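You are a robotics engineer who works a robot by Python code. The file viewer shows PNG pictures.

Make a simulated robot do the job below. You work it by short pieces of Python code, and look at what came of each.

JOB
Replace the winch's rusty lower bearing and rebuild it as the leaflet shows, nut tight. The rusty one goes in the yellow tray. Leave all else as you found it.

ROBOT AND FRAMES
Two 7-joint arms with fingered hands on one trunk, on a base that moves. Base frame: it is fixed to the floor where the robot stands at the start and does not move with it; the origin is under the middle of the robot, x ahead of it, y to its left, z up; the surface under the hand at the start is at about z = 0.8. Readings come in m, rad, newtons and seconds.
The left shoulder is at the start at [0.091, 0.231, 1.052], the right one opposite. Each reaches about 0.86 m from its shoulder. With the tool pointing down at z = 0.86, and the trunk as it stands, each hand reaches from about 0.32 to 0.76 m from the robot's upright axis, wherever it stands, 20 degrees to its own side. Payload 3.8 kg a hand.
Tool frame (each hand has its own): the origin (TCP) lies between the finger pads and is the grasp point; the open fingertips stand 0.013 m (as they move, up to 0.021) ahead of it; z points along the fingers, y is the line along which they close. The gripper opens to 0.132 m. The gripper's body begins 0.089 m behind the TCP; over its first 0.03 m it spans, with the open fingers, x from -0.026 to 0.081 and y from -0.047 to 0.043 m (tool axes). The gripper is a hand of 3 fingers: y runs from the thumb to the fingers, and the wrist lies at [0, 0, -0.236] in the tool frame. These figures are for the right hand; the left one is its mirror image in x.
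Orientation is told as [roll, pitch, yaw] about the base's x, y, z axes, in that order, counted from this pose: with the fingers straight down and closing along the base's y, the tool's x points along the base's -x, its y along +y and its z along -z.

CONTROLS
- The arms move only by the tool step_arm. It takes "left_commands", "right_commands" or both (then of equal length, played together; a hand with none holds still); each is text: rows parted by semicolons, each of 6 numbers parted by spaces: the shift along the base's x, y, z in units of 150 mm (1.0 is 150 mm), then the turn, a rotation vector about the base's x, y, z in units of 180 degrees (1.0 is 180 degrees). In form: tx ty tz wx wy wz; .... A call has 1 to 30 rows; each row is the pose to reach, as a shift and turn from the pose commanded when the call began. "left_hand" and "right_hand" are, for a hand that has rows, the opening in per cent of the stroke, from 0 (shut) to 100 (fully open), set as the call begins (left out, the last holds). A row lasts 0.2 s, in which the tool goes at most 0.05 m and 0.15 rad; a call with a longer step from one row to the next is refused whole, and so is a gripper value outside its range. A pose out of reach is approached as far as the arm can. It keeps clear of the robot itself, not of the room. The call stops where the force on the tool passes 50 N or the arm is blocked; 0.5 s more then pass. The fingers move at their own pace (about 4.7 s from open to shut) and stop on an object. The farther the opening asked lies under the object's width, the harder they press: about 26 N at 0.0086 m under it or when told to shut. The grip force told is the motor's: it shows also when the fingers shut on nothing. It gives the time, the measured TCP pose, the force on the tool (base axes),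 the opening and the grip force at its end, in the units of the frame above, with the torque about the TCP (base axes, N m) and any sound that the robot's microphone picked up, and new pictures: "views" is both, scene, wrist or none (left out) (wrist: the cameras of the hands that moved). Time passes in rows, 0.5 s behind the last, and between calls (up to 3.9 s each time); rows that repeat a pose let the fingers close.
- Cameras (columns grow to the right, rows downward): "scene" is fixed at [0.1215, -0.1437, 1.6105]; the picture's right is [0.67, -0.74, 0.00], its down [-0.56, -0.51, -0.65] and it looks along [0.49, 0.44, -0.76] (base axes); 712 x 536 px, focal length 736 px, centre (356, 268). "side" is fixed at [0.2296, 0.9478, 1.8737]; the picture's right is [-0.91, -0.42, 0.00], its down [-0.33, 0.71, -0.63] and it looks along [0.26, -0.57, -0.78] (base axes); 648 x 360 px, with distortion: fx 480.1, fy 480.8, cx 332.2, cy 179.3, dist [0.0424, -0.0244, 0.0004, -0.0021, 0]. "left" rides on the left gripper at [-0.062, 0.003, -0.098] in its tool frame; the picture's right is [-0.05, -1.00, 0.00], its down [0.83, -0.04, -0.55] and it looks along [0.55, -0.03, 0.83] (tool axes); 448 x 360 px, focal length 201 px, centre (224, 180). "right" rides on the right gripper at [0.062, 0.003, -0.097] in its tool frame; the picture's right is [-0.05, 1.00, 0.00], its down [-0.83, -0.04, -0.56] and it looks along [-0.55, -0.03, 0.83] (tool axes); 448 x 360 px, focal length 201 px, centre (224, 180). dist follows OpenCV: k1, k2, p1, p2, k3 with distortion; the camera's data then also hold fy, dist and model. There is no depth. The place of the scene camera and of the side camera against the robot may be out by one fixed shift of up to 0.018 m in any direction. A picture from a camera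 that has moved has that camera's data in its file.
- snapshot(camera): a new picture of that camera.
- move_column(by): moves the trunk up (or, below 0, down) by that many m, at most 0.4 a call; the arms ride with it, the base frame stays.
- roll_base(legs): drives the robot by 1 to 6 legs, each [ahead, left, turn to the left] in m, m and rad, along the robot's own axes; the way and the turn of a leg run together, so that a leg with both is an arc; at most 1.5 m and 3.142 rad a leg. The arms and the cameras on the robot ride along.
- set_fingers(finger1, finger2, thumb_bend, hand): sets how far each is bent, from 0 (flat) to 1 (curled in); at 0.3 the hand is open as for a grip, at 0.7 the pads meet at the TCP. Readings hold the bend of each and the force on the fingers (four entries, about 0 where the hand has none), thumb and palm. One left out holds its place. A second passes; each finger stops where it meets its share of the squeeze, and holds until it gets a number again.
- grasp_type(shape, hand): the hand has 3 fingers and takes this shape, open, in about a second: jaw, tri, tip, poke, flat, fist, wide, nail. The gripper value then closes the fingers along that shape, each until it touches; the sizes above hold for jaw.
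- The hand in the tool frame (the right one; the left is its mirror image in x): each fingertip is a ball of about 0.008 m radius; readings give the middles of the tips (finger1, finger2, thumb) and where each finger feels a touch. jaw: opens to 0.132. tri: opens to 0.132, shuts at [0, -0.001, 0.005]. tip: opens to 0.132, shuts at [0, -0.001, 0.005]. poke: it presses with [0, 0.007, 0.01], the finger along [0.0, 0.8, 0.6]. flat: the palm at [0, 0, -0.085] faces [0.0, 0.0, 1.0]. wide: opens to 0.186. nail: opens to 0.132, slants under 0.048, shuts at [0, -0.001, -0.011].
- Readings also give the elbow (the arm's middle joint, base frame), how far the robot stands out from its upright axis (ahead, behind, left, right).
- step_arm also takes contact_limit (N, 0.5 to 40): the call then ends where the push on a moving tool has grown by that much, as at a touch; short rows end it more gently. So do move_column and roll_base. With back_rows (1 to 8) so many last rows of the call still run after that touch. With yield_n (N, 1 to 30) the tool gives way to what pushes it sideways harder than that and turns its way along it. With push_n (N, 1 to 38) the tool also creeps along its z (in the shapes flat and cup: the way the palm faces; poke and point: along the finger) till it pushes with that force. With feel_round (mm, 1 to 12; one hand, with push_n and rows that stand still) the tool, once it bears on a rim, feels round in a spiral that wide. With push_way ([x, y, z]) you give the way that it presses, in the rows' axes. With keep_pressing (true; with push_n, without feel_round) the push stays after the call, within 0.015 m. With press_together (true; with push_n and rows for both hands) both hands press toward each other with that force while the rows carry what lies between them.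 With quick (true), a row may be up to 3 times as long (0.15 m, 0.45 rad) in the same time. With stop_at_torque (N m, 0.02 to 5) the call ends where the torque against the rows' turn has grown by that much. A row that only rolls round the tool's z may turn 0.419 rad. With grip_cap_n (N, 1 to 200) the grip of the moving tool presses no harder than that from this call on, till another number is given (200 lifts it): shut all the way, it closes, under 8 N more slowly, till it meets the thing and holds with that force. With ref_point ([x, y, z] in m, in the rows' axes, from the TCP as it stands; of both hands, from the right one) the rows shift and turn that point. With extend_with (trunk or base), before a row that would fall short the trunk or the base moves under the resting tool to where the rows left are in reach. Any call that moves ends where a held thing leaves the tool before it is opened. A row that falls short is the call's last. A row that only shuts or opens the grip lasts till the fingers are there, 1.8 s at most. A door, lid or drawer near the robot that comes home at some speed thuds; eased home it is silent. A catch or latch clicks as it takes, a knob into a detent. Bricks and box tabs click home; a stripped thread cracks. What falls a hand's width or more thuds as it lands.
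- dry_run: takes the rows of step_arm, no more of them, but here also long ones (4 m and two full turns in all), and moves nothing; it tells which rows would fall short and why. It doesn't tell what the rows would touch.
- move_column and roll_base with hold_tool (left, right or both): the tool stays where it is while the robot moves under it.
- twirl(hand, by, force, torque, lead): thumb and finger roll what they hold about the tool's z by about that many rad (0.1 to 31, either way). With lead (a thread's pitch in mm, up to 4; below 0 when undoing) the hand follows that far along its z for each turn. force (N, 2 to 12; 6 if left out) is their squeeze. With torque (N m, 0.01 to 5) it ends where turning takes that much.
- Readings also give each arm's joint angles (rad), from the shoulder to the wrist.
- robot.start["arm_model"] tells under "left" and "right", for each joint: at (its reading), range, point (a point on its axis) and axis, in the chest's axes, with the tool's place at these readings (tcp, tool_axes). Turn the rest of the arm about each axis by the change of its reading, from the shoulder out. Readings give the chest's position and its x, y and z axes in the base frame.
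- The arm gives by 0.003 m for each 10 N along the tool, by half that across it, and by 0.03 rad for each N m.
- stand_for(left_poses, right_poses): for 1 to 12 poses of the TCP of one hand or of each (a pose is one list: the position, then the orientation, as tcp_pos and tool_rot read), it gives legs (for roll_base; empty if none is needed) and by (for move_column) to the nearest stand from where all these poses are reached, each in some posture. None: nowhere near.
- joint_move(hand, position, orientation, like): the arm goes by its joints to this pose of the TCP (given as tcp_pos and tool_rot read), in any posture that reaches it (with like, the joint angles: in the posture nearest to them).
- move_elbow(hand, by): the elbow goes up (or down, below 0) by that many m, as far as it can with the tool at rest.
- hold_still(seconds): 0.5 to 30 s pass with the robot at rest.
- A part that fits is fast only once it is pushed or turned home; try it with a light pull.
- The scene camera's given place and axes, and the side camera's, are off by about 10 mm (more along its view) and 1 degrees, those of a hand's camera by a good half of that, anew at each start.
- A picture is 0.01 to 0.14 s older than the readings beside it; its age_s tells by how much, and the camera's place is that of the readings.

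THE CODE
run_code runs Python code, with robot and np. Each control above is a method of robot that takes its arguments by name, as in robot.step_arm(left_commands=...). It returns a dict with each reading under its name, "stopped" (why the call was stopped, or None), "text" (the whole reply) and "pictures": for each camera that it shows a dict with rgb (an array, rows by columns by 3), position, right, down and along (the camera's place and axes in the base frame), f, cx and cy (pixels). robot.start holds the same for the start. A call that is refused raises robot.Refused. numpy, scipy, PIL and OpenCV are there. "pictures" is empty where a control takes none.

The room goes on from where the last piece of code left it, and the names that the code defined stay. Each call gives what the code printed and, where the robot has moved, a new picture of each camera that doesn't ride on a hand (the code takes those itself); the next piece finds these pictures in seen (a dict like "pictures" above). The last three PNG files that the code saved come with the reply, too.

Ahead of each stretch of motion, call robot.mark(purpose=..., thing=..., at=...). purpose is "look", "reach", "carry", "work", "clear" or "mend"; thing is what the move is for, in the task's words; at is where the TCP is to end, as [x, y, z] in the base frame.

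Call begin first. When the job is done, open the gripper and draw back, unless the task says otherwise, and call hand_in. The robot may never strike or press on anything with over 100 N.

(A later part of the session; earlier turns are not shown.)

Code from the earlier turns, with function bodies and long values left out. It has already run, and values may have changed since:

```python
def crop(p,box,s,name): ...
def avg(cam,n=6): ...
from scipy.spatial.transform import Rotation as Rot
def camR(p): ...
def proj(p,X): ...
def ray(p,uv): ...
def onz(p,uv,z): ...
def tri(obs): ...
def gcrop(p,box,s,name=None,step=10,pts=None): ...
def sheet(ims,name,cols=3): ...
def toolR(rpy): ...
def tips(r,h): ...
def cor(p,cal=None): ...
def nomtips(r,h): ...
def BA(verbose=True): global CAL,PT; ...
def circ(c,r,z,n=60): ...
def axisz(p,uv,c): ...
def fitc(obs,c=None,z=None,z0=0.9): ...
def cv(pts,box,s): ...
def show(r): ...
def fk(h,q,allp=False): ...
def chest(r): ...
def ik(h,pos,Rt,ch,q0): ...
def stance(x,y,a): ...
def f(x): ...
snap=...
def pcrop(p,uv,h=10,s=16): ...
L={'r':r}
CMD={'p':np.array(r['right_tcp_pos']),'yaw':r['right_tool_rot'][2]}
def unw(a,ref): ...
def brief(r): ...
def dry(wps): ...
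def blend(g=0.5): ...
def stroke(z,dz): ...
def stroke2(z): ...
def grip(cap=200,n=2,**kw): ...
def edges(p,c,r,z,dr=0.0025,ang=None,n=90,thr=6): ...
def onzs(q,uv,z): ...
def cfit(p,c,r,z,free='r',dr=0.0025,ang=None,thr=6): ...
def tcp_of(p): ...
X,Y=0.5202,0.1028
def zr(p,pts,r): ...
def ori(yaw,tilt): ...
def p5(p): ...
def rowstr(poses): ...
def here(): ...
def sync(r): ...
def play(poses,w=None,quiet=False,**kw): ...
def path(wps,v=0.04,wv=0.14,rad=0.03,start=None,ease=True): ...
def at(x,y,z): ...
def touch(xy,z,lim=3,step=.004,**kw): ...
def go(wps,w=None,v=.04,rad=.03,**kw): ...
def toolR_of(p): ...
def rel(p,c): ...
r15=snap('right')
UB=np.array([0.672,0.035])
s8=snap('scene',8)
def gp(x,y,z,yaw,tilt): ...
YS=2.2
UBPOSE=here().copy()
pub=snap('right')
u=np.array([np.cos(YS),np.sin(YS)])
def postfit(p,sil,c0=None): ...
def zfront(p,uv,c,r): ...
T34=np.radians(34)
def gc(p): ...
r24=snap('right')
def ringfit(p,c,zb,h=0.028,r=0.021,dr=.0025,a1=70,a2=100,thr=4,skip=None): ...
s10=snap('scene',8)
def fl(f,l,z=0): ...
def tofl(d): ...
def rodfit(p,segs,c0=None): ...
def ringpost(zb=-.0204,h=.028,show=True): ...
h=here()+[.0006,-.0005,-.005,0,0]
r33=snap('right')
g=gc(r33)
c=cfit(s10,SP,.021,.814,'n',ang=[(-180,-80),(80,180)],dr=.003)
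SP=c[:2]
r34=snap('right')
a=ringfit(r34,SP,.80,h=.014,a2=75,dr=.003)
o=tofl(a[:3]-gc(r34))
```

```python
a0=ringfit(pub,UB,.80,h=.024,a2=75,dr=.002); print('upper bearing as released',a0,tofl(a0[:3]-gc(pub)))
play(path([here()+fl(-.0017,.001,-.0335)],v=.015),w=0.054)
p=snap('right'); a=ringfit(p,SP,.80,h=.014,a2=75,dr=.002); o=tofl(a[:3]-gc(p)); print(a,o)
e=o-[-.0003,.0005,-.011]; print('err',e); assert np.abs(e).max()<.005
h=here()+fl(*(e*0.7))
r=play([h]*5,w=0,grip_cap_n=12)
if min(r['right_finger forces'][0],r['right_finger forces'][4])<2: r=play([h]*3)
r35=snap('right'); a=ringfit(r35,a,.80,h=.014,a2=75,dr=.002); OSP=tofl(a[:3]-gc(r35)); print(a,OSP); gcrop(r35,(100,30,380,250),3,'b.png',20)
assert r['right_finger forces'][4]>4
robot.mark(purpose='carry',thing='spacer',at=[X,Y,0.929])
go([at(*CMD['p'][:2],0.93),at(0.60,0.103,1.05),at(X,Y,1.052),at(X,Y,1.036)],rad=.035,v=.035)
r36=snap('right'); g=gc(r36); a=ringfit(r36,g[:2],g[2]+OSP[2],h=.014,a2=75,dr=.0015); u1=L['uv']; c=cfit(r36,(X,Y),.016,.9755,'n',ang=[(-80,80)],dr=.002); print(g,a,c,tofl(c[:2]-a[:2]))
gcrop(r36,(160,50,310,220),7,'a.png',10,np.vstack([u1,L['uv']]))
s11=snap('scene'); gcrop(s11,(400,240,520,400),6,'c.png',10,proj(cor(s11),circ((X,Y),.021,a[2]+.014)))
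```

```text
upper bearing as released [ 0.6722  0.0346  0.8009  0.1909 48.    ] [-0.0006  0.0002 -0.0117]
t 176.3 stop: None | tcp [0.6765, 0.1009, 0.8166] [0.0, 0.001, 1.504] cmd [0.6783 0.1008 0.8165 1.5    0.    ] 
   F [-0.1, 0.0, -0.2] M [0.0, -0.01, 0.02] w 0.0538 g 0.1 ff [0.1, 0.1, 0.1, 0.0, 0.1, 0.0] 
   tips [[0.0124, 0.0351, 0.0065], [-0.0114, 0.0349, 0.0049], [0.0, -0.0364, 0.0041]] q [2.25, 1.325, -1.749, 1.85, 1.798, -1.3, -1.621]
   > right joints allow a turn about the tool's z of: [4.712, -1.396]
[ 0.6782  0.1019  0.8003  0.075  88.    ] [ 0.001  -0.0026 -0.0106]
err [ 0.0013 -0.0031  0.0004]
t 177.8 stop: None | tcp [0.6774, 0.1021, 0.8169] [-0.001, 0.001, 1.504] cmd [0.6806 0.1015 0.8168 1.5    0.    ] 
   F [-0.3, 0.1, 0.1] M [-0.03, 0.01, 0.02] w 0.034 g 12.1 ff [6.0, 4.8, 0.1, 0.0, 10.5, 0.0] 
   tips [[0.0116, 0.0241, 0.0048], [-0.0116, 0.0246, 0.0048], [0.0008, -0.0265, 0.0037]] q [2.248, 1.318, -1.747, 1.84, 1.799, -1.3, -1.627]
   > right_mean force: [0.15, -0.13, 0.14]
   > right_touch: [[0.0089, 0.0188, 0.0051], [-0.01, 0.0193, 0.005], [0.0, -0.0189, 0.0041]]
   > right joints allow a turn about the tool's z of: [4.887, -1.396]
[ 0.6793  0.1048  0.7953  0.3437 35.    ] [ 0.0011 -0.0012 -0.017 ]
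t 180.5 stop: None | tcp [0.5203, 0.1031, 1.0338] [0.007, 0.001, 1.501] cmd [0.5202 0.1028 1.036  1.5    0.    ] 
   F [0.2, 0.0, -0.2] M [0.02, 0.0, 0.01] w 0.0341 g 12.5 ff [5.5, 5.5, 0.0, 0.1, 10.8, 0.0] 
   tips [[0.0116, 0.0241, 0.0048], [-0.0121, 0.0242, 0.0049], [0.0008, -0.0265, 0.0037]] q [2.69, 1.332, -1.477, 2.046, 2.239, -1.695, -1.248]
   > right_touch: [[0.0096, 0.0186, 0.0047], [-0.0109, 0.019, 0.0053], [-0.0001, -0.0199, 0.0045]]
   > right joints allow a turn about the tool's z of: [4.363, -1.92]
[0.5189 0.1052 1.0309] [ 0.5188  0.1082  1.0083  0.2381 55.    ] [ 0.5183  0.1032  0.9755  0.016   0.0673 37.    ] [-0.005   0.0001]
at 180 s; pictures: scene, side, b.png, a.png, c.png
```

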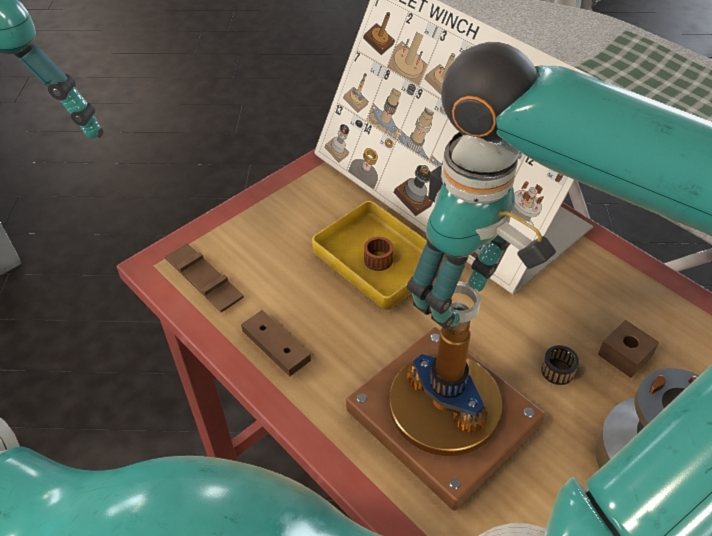

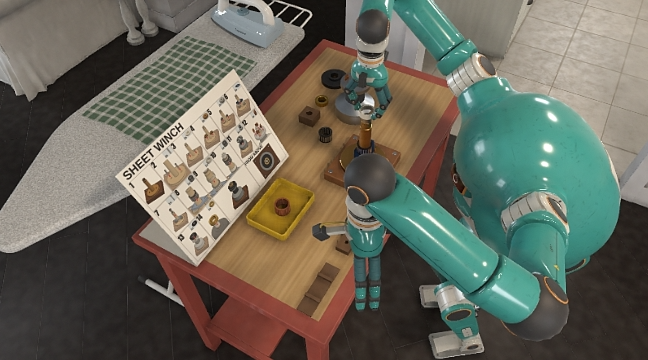

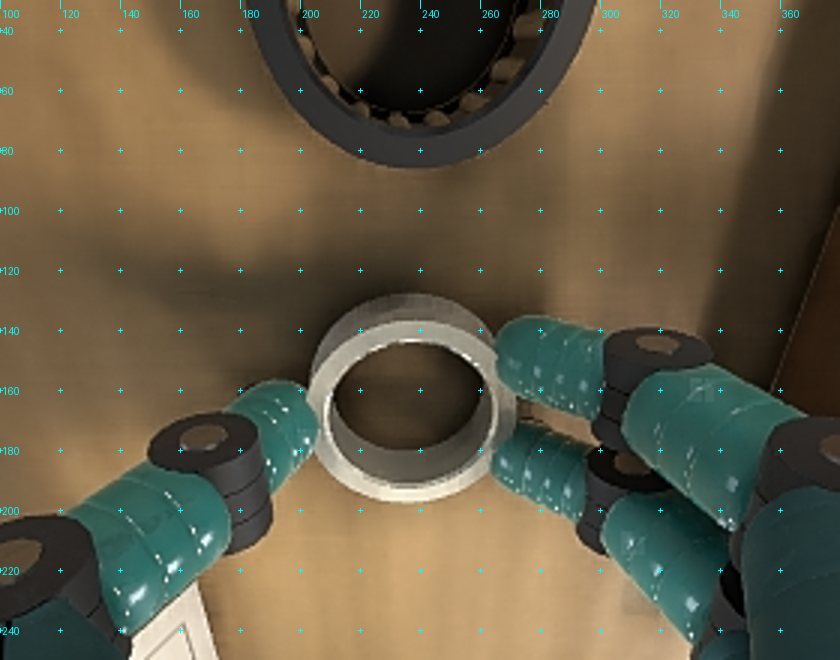

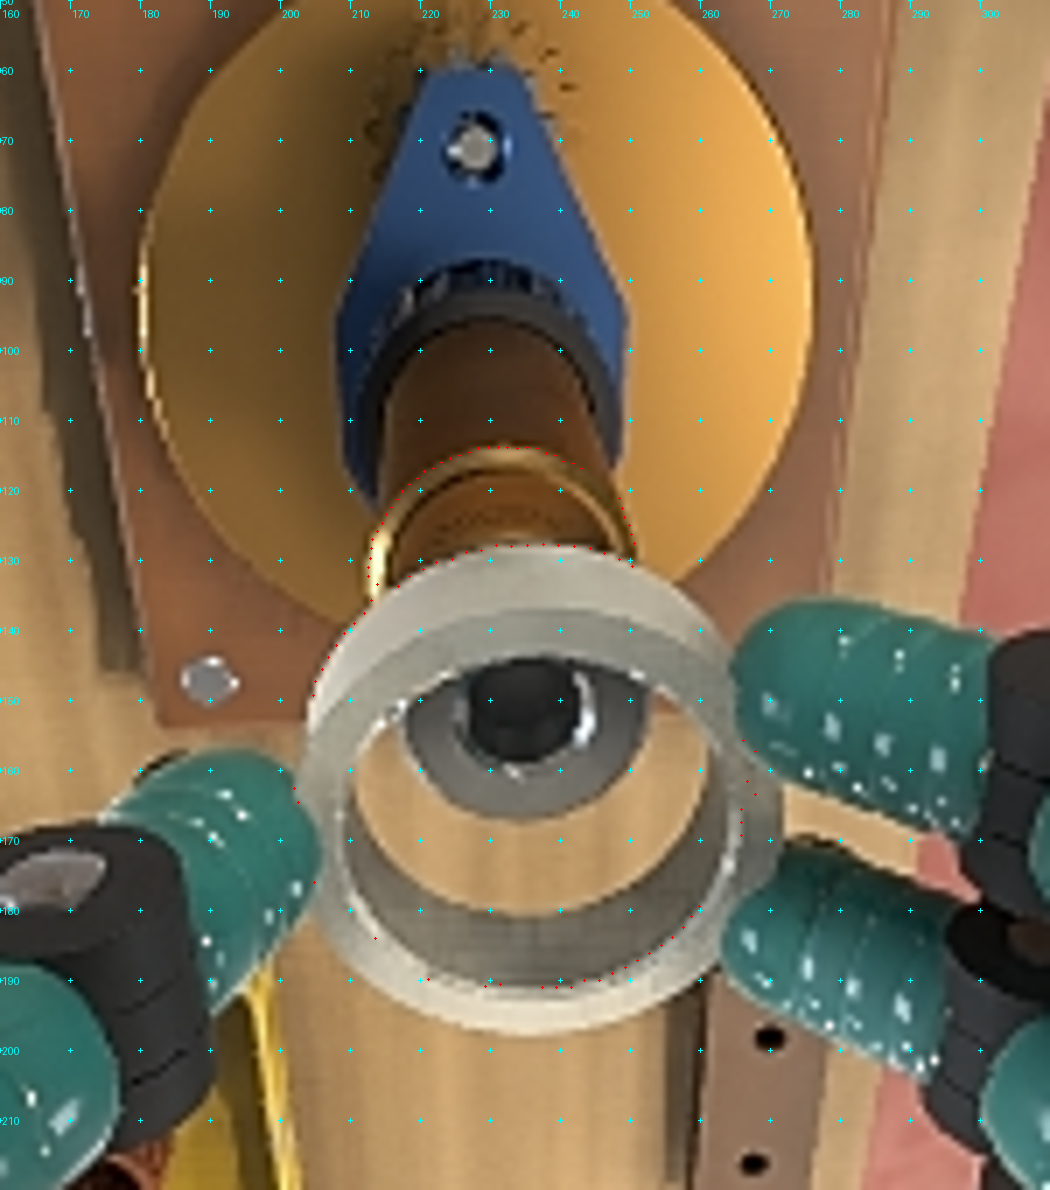

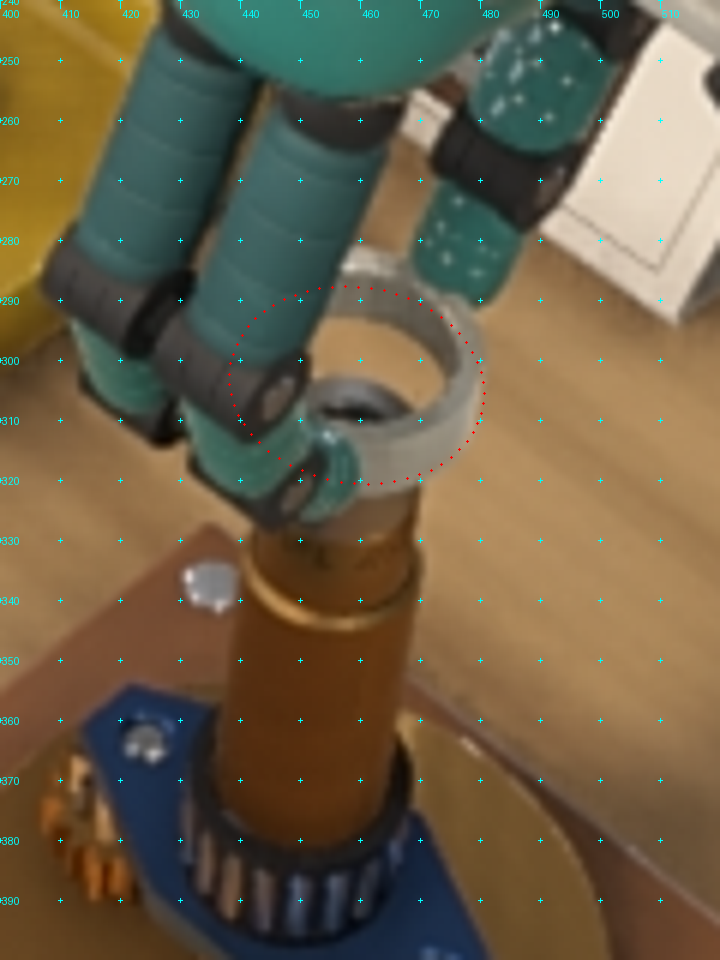

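```python
SK=[(-180,-125),(135,180)]
for p in (r35,r36):
    g=gc(p); a=ringfit(p,g[:2],g[2]-.011,h=.014,skip=SK,a1=55,dr=.0015); print(a,tofl(a[:3]-g))
u1=L['uv']
c=cfit(r36,(X,Y),.016,.9755,'n',ang=[(-80,80)],dr=.002); u2=L['uv']; d=cfit(r36,c,.013,1.0095,'n',ang=[(-180,-90),(90,180)],dr=.0015); print(c,tofl(c[:2]-a[:2]),d,tofl(d[:2]-a[:2]))
gcrop(r36,(180,90,290,210),7,'a.png',10,np.vstack([u1,u2,L['uv']]))
```

```text
[ 0.6769  0.1027  0.8019  0.0573 51.    ] [-0.0013  0.0011 -0.0105]
[ 0.5178  0.1039  1.0208  0.0943 51.    ] [-0.0014  0.001  -0.0101]
[ 0.5183  0.1032  0.9755  0.016   0.0673 37.    ] [-0.0007 -0.0006] [ 0.5177  0.1037  1.0095  0.013   0.1222 26.    ] [-0.0002  0.0001]
at 180 s; pictures: a.png
```

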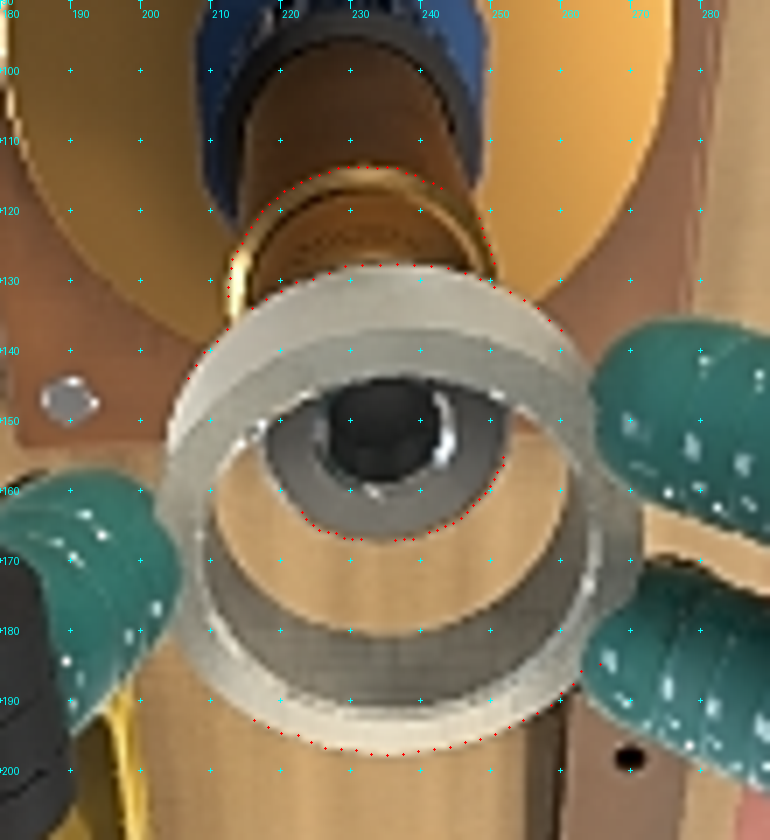

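```python
h=here()+fl(-.0005,-.0003,-.005)
r=play(path([h,h+[0,0,-.099,0,0]],v=.005,ease=False,rad=.002),contact_limit=5)
r37=snap('right'); gcrop(r37,(120,90,360,360),4,'a.png',20); print(gc(r37))
```

```text
t 184.9 stop: stopped in row 20 (right hand): the force on the tool changed by as much as was asked; the commanded pose now lies on the row's line, as far along as the tool got | tcp [0.5201, 0.1029, 0.9467] [0.007, 0.003, 1.503] cmd [0.5201 0.1029 0.9467 1.5    0.    ] 
   F [1.1, -1.4, -0.6] M [0.01, 0.02, 0.02] w 0.0332 g 11.4 ff [5.6, 5.0, 0.0, 0.0, 12.1, 0.0] 
   tips [[0.0116, 0.0244, 0.0059], [-0.0121, 0.0242, 0.0049], [0.0008, -0.0265, 0.0037]] q [2.529, 1.349, -1.534, 2.224, 2.072, -1.51, -1.187]
   > right_touch: [[0.009, 0.0193, 0.0056], [-0.0105, 0.0194, 0.0054], [-0.0002, -0.0197, 0.0032]]
   > right joints allow a turn about the tool's z of: [4.189, -1.92]
   > stopped in row 20 (right hand): the force on the tool changed by as much as was asked; the commanded pose now lies on the row's line, as far along as the tool got
[0.5191 0.1035 0.9415]
at 185 s; pictures: scene, side, a.png
```

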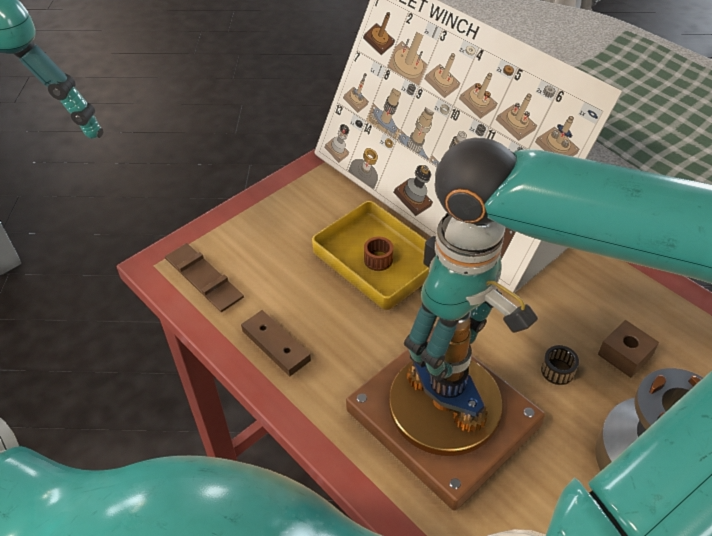

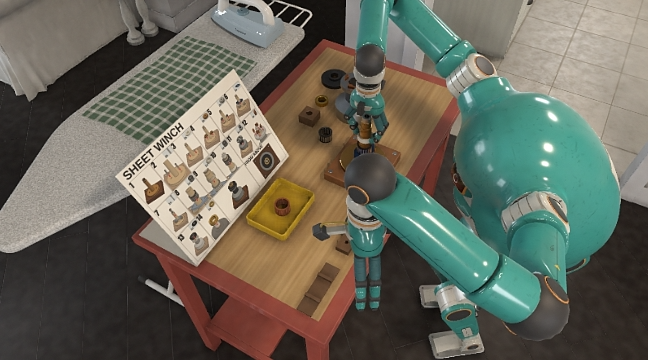

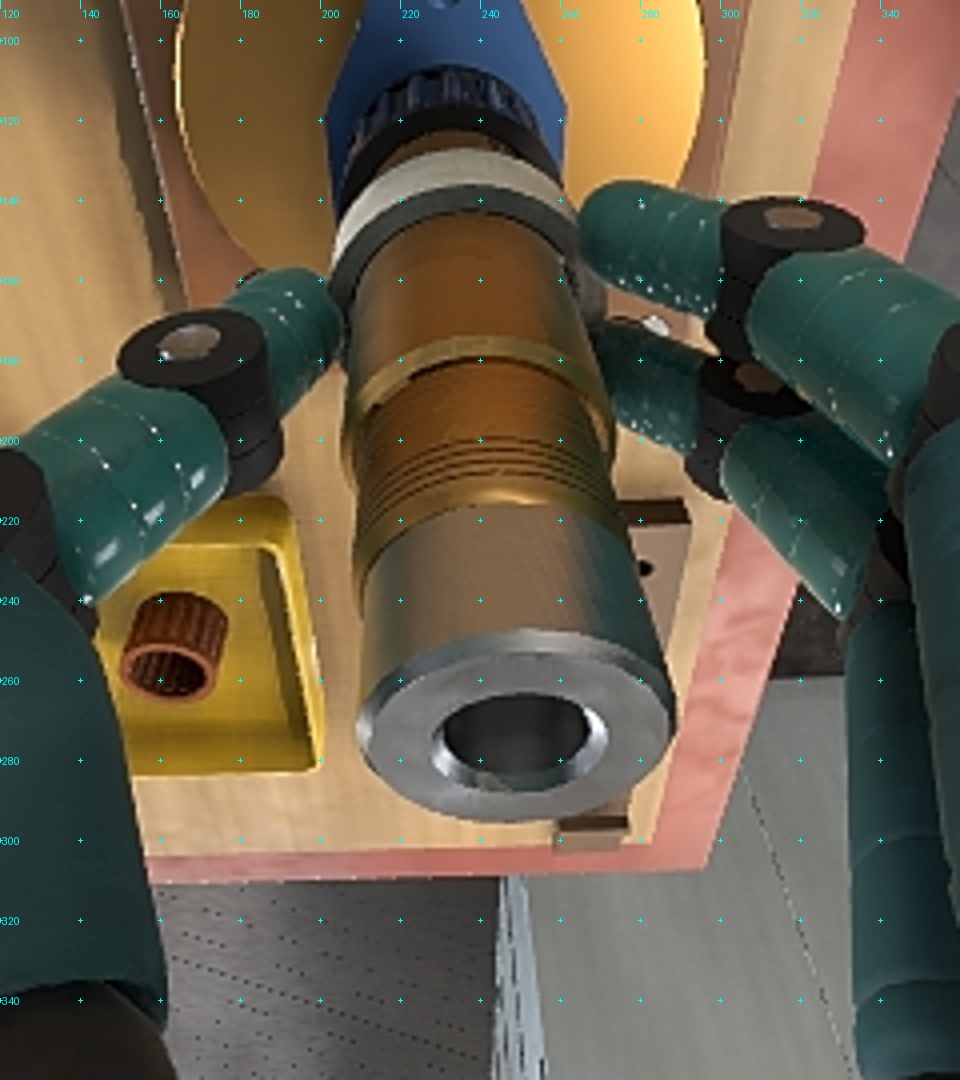

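```python
h=here()+[.0007,-.0009,-.004,0,0]
r=play(path([h,h+[0,0,-.013,0,0]],v=.0045,ease=False,rad=.002),contact_limit=6)
robot.mark(purpose='clear',thing='spacer',at=[X,Y,1.04])
play([here()],w=0.058); blend(.6)
r38=snap('right'); sheet([gcrop(r15,(170,80,300,200),5,None,10),gcrop(r38,(170,80,300,200),5,None,10)],'a.png',2)
s12=snap('scene'); sheet([gcrop(s8,(400,340,500,420),6,None,10),gcrop(s12,(400,340,500,420),6,None,10)],'b.png',2)
```

```text
t 186.2 stop: None | tcp [0.5194, 0.1029, 0.9311] [0.007, 0.003, 1.503] cmd [0.5208 0.102  0.9297 1.5    0.    ] 
   F [0.9, -0.3, 0.4] M [0.0, 0.02, 0.01] w 0.0328 g 12.1 ff [5.8, 5.6, 0.1, 0.0, 11.3, 0.1] 
   tips [[0.0116, 0.0244, 0.0059], [-0.012, 0.0247, 0.0053], [0.0008, -0.0265, 0.0037]] q [2.498, 1.351, -1.543, 2.248, 2.035, -1.48, -1.178]
   > right_touch: [[0.009, 0.0193, 0.0063], [-0.0097, 0.0195, 0.0055], [0.001, -0.0202, 0.0042]]
   > right joints allow a turn about the tool's z of: [4.189, -1.92]
t 187.4 stop: None | tcp [0.5194, 0.1028, 0.9314] [0.009, 0.001, 1.503] cmd [0.5208 0.102  0.9297 1.5    0.    ] 
   F [-0.1, -0.2, -0.4] M [0.0, -0.02, -0.02] w 0.057 g 0.0 ff [0.1, 0.0, 0.0, 0.1, 0.0, 0.0] 
   tips [[0.0121, 0.0376, 0.006], [-0.0117, 0.0362, 0.0064], [0.0006, -0.0383, 0.0038]] q [2.498, 1.351, -1.543, 2.248, 2.035, -1.48, -1.178]
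   > right_mean force: [0.09, 0.04, 0.0]
   > right joints allow a turn about the tool's z of: [4.189, -1.92]
at 187 s; pictures: scene, side, a.png, b.png
```

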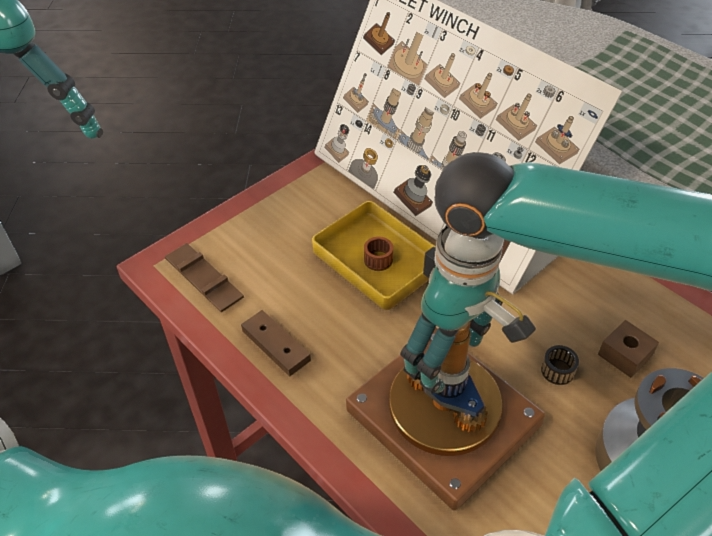

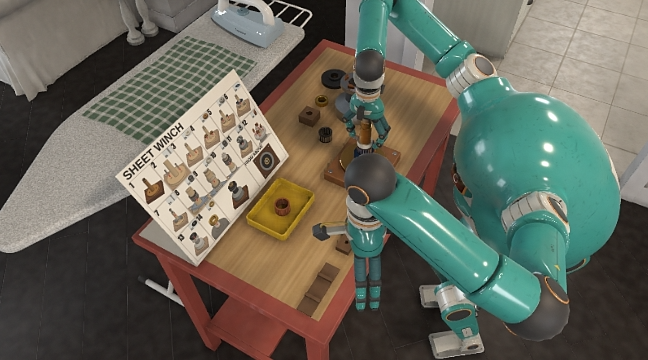

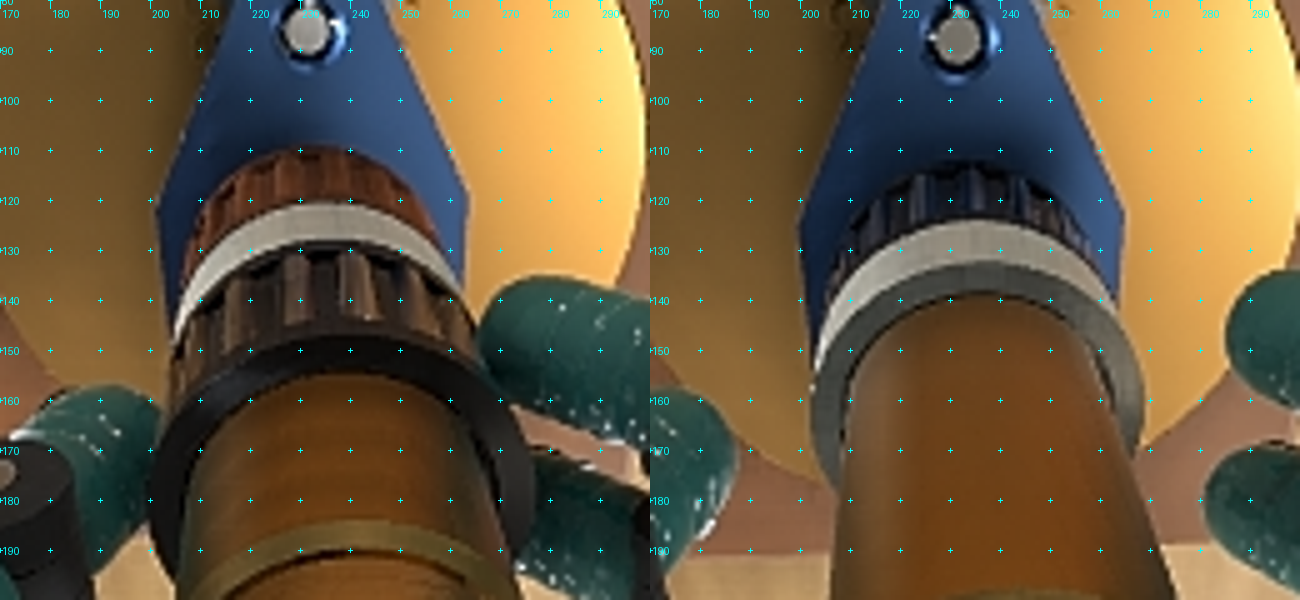

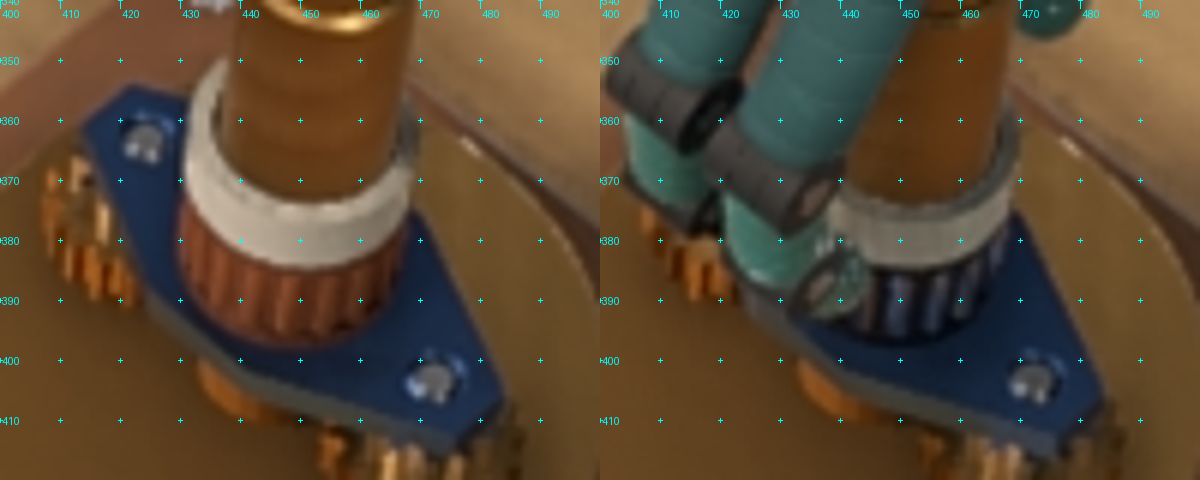

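```python
robot.mark(purpose='reach',thing='upper bearing',at=[*UBPOSE[:2],0.82])
go([at(*CMD['p'][:2],1.045),at(0.60,0.07,1.03),at(*UBPOSE[:2],0.93),at(*UBPOSE[:2],0.86)],rad=.02,v=.035,w=0.060)
r39=snap('right')
for hh in (.024,.026,.028):
    a=ringfit(r39,UBPOSE[:2],.80,h=hh,a2=75,dr=.003); o=tofl(a[:3]-gc(r39)); print(hh,gc(r39),a,o)
gcrop(r39,(100,30,380,250),4,'a.png',20,L['uv'])
```

```text
t 190.4 stop: None | tcp [0.6741, 0.0323, 0.8626] [0.009, 0.003, 1.503] cmd [0.6728 0.0337 0.86   1.5018 0.    ] 
   F [0.4, -0.1, 0.9] M [0.01, 0.02, 0.03] w 0.0596 g 0.1 ff [0.0, 0.1, 0.0, 0.1, 0.0, 0.1] 
   tips [[0.0123, 0.0378, 0.0047], [-0.0121, 0.038, 0.0061], [-0.0006, -0.0387, 0.0043]] q [2.26, 1.552, -1.658, 1.957, 1.834, -1.431, -1.716]
   > right joints allow a turn about the tool's z of: [4.712, -1.222]
0.024 [0.6755 0.0329 0.8572] [ 0.6715  0.0328  0.8064  0.1142 80.    ] [-0.0004  0.004  -0.0507]
0.026 [0.6755 0.0329 0.8572] [ 0.6715  0.033   0.8042  0.0958 77.    ] [-0.0002  0.004  -0.053 ]
0.028 [0.6755 0.0329 0.8572] [ 0.6714  0.0335  0.8014  0.0857 80.    ] [ 0.0003  0.0041 -0.0558]
at 190 s; pictures: scene, side, a.png
```

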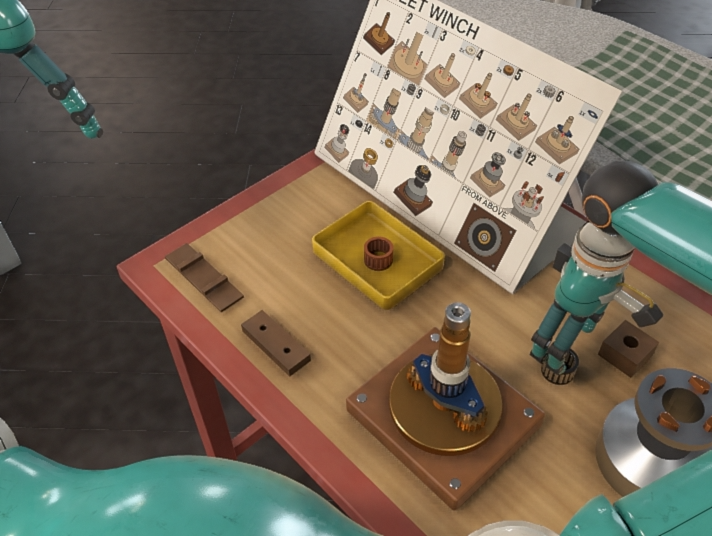

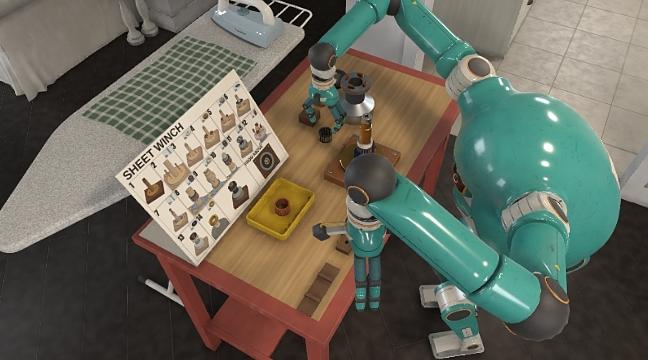

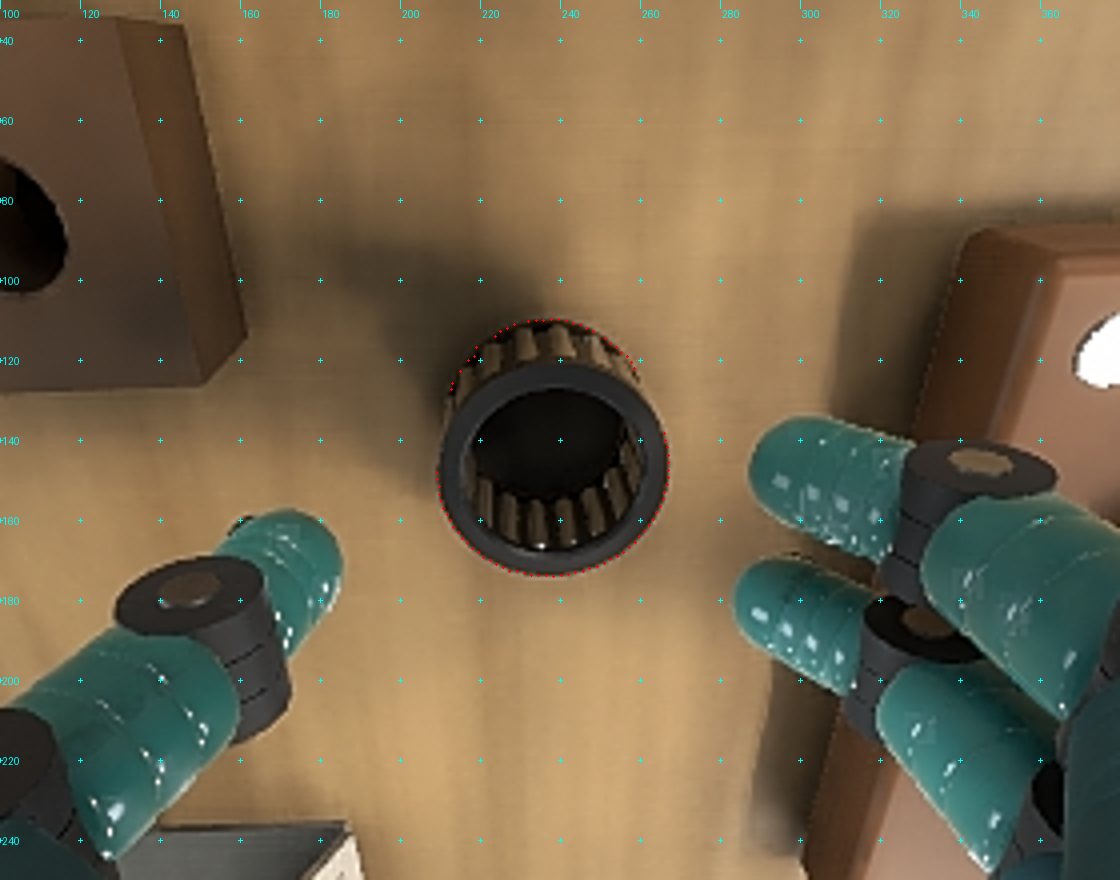

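```python
FIX={'w':np.zeros(3)}
def rowstr(poses):
    out=[]
    for p in poses:
        p=p5(p); d=(p[:3]-CMD['p'])/0.15
        if abs(p[4]-CMD['tilt'])<1e-9 and not FIX['w'].any(): w=np.array([0,0,p[3]-CMD['yaw']])
        else:
            assert abs(p[3]-CMD['yaw'])<2.9
            w=(ori(p[3],p[4])*ori(CMD['yaw'],CMD['tilt']).inv()*Rot.from_rotvec(FIX['w'])).as_rotvec()
        out.append('%.5f %.5f %.5f %.5f %.5f %.5f'%(*d,*(w/np.pi)))
    return '; '.join(out)
FIX['w']=-fl(0.0075,0.002)[:3]
play(path([here()+fl(0,.0017,-.0385)],v=.015),w=0.054); FIX['w']=np.zeros(3)
p=snap('right'); a=ringfit(p,a,.80,a2=75,dr=.002); o=tofl(a[:3]-gc(p)); print(a,o)
e=o-[-.0005,.0005,-.017]; print('err',e); assert np.abs(e).max()<.005
h=here()+fl(*(e*[.7,.7,0]))
r=play([h]*5,w=0,grip_cap_n=12)
if min(r['right_finger forces'][0],r['right_finger forces'][4])<2: r=play([h]*3)
r40=snap('right'); g=gc(r40); a=ringfit(r40,g,g[2]+o[2],skip=SK,a1=55,dr=.0018); OUB=tofl(a[:3]-g); print(a,OUB); gcrop(r40,(100,30,380,250),3,'b.png',20,L['uv'])
assert r['right_finger forces'][4]>4
robot.mark(purpose='carry',thing='upper bearing',at=[X,Y,0.942])
go([at(*CMD['p'][:2],0.94),at(0.60,0.07,1.055),at(X,Y,1.06),at(X,Y,1.043)],rad=.035,v=.035)
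r41=snap('right'); g=gc(r41); a=ringfit(r41,g[:2]+fl(*OUB)[:2],g[2]+OUB[2],skip=SK,a1=55,dr=.0012); u1=L['uv']; c=cfit(r41,(X,Y),.016,.9755,'n',ang=[(-80,80)],dr=.002); print(g,a,tofl(a[:3]-g),c,tofl(c[:2]-a[:2]))
gcrop(r41,(160,50,310,220),7,'a.png',10,np.vstack([u1,L['uv']]))
```

```text
t 191.5 stop: None | tcp [0.6706, 0.0342, 0.8207] [-0.003, 0.002, 1.501] cmd [0.6711 0.0338 0.8215 1.5018 0.    ] 
   F [-0.2, 0.3, 0.4] M [0.02, -0.02, -0.01] w 0.0544 g 0.0 ff [0.1, 0.0, 0.0, 0.1, 0.0, 0.0] 
   tips [[0.0115, 0.0351, 0.0054], [-0.0121, 0.0356, 0.005], [-0.0003, -0.0361, 0.0044]] q [2.18, 1.538, -1.677, 1.998, 1.754, -1.342, -1.674]
   > right joints allow a turn about the tool's z of: [4.712, -1.222]
[ 0.6701  0.0343  0.8015  0.0679 74.    ] [-0.0002 -0.0002 -0.0149]
err [ 0.0003 -0.0007  0.0021]
t 193.7 stop: None | tcp [0.6711, 0.034, 0.8225] [-0.003, 0.0, 1.501] cmd [0.6716 0.034  0.8215 1.5018 0.    ] 
   F [-0.2, -0.5, -0.4] M [0.02, 0.02, 0.0] w 0.0346 g 12.2 ff [6.2, 5.8, 0.1, 0.0, 11.4, 0.1] 
   tips [[0.0123, 0.0249, 0.0046], [-0.0118, 0.0262, 0.0049], [0.0004, -0.025, 0.0039]] q [2.18, 1.536, -1.677, 1.995, 1.754, -1.342, -1.676]
   > right_mean force: [-0.02, 0.13, -0.24]
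   > right_touch: [[0.0075, 0.0208, 0.0052], [-0.0089, 0.0211, 0.0052], [-0.001, -0.0192, 0.0033]]
   > right joints allow a turn about the tool's z of: [4.712, -1.222]
[ 0.669   0.034   0.8022  0.098  42.    ] [-0.0007  0.0018 -0.0146]
t 196.3 stop: None | tcp [0.5192, 0.1007, 1.0444] [-0.004, 0.002, 1.501] cmd [0.5202 0.1028 1.043  1.5018 0.    ] 
   F [0.2, -0.3, 0.2] M [-0.01, 0.02, -0.01] w 0.0346 g 12.0 ff [6.2, 5.7, 0.0, 0.0, 11.4, 0.0] 
   tips [[0.0123, 0.0249, 0.0046], [-0.0118, 0.0262, 0.0049], [0.0004, -0.025, 0.0039]] q [2.695, 1.333, -1.456, 2.04, 2.243, -1.721, -1.243]
   > right_touch: [[0.0071, 0.021, 0.0048], [-0.0086, 0.0212, 0.0052], [-0.0007, -0.0194, 0.0042]]
   > right joints allow a turn about the tool's z of: [4.363, -1.92]
[0.5198 0.0996 1.0393] [ 0.5182  0.0989  1.0248  0.0881 45.    ] [-0.0008  0.0016 -0.0145] [ 0.5192  0.1032  0.9755  0.016   0.2627 33.    ] [ 0.0044 -0.0007]
at 196 s; pictures: scene, side, b.png, a.png
```

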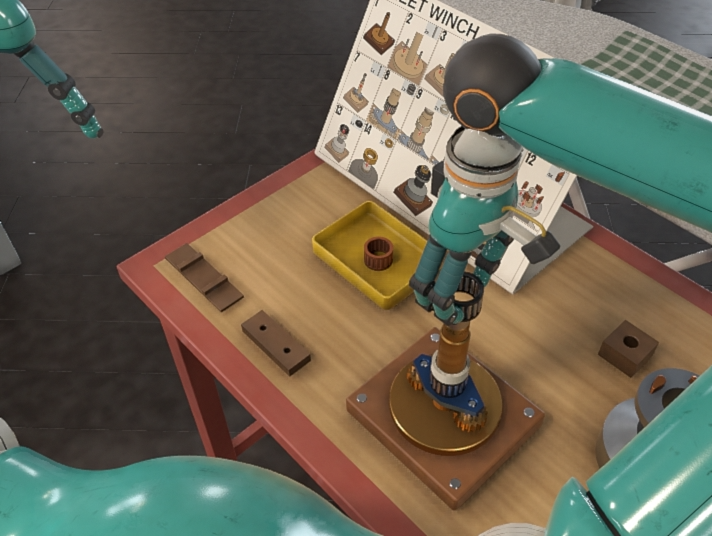

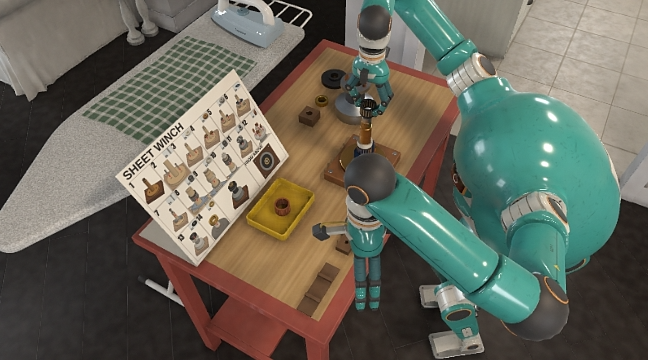

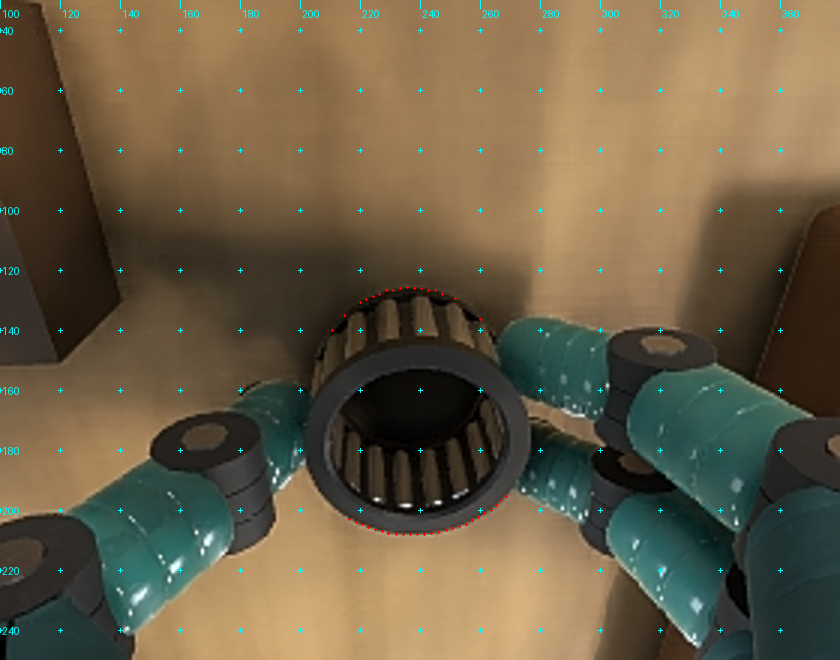

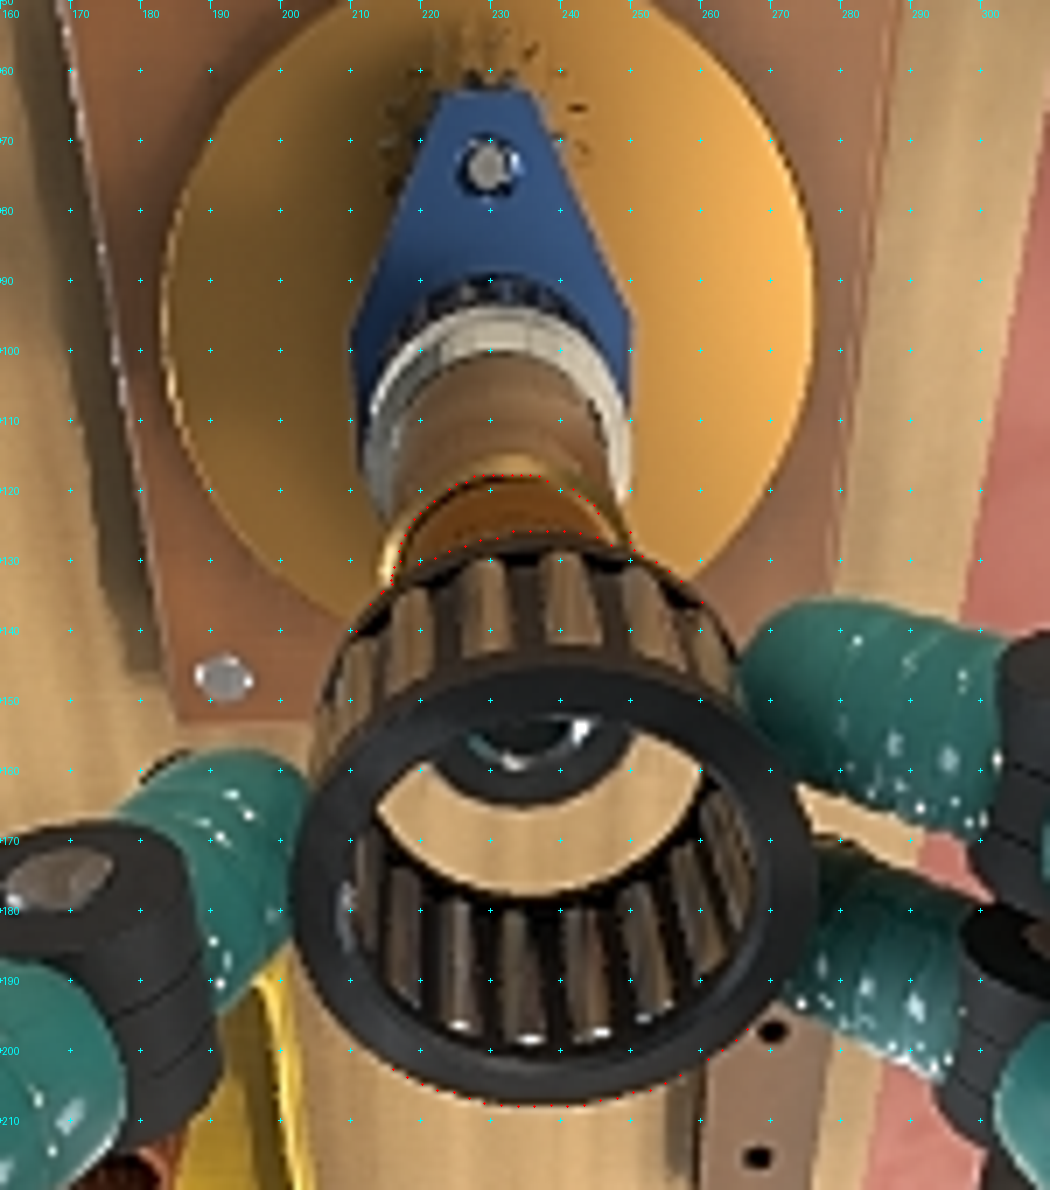

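```python
d=cfit(r41,(0.5192,0.101),.013,1.0095,'n',ang=[(-180,-110),(110,180)],dr=.002); e=tofl(d[:2]-a[:2]); print(d,e)
assert np.abs(e).max()<.004
h=here()+fl(*(e*.75),-.005)
r=play(path([h,h+[0,0,-.034,0,0]],v=.005,ease=False,rad=.002),contact_limit=5)
p=snap('right'); g=gc(p); a=g+fl(*OUB)[:3]; d=cfit(p,a,.013,1.0095,'n',ang=[(-180,-50),(50,180)],dr=.002); u1=L['uv']; c=cfit(p,a,.021,.9065,'n',ang=[(-80,80)],dr=.002); print(a,d,tofl(d[:2]-a[:2]),c,tofl(c[:2]-a[:2]))
gcrop(p,(160,50,310,220),7,'a.png',10,np.vstack([u1,L['uv']]))
```

```text
[ 0.5188  0.1012  1.0095  0.013   0.1228 33.    ] [ 0.0024 -0.0005]
t 198.4 stop: None | tcp [0.5199, 0.1042, 1.006] [-0.004, 0.0, 1.501] cmd [0.5207 0.1045 1.004  1.5018 0.    ] 
   F [0.2, 0.1, -1.1] M [-0.02, -0.03, -0.02] w 0.0346 g 12.2 ff [6.2, 5.7, 0.0, 0.1, 11.4, 0.1] 
   tips [[0.0123, 0.0249, 0.0046], [-0.0118, 0.0262, 0.0049], [0.0004, -0.025, 0.0039]] q [2.618, 1.34, -1.468, 2.117, 2.176, -1.641, -1.218]
   > right_touch: [[0.0077, 0.0206, 0.0051], [-0.0091, 0.0207, 0.0043], [-0.0011, -0.0184, 0.0036]]
   > right joints allow a turn about the tool's z of: [4.363, -1.92]
[0.519  0.1037 0.9852] [ 0.5186  0.1022  1.0095  0.013   0.2178 45.    ] [-0.0015  0.0003] [ 0.5191  0.1023  0.9065  0.021   0.1088 37.    ] [-0.0014 -0.0002]
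at 198 s; pictures: scene, side, a.png
```

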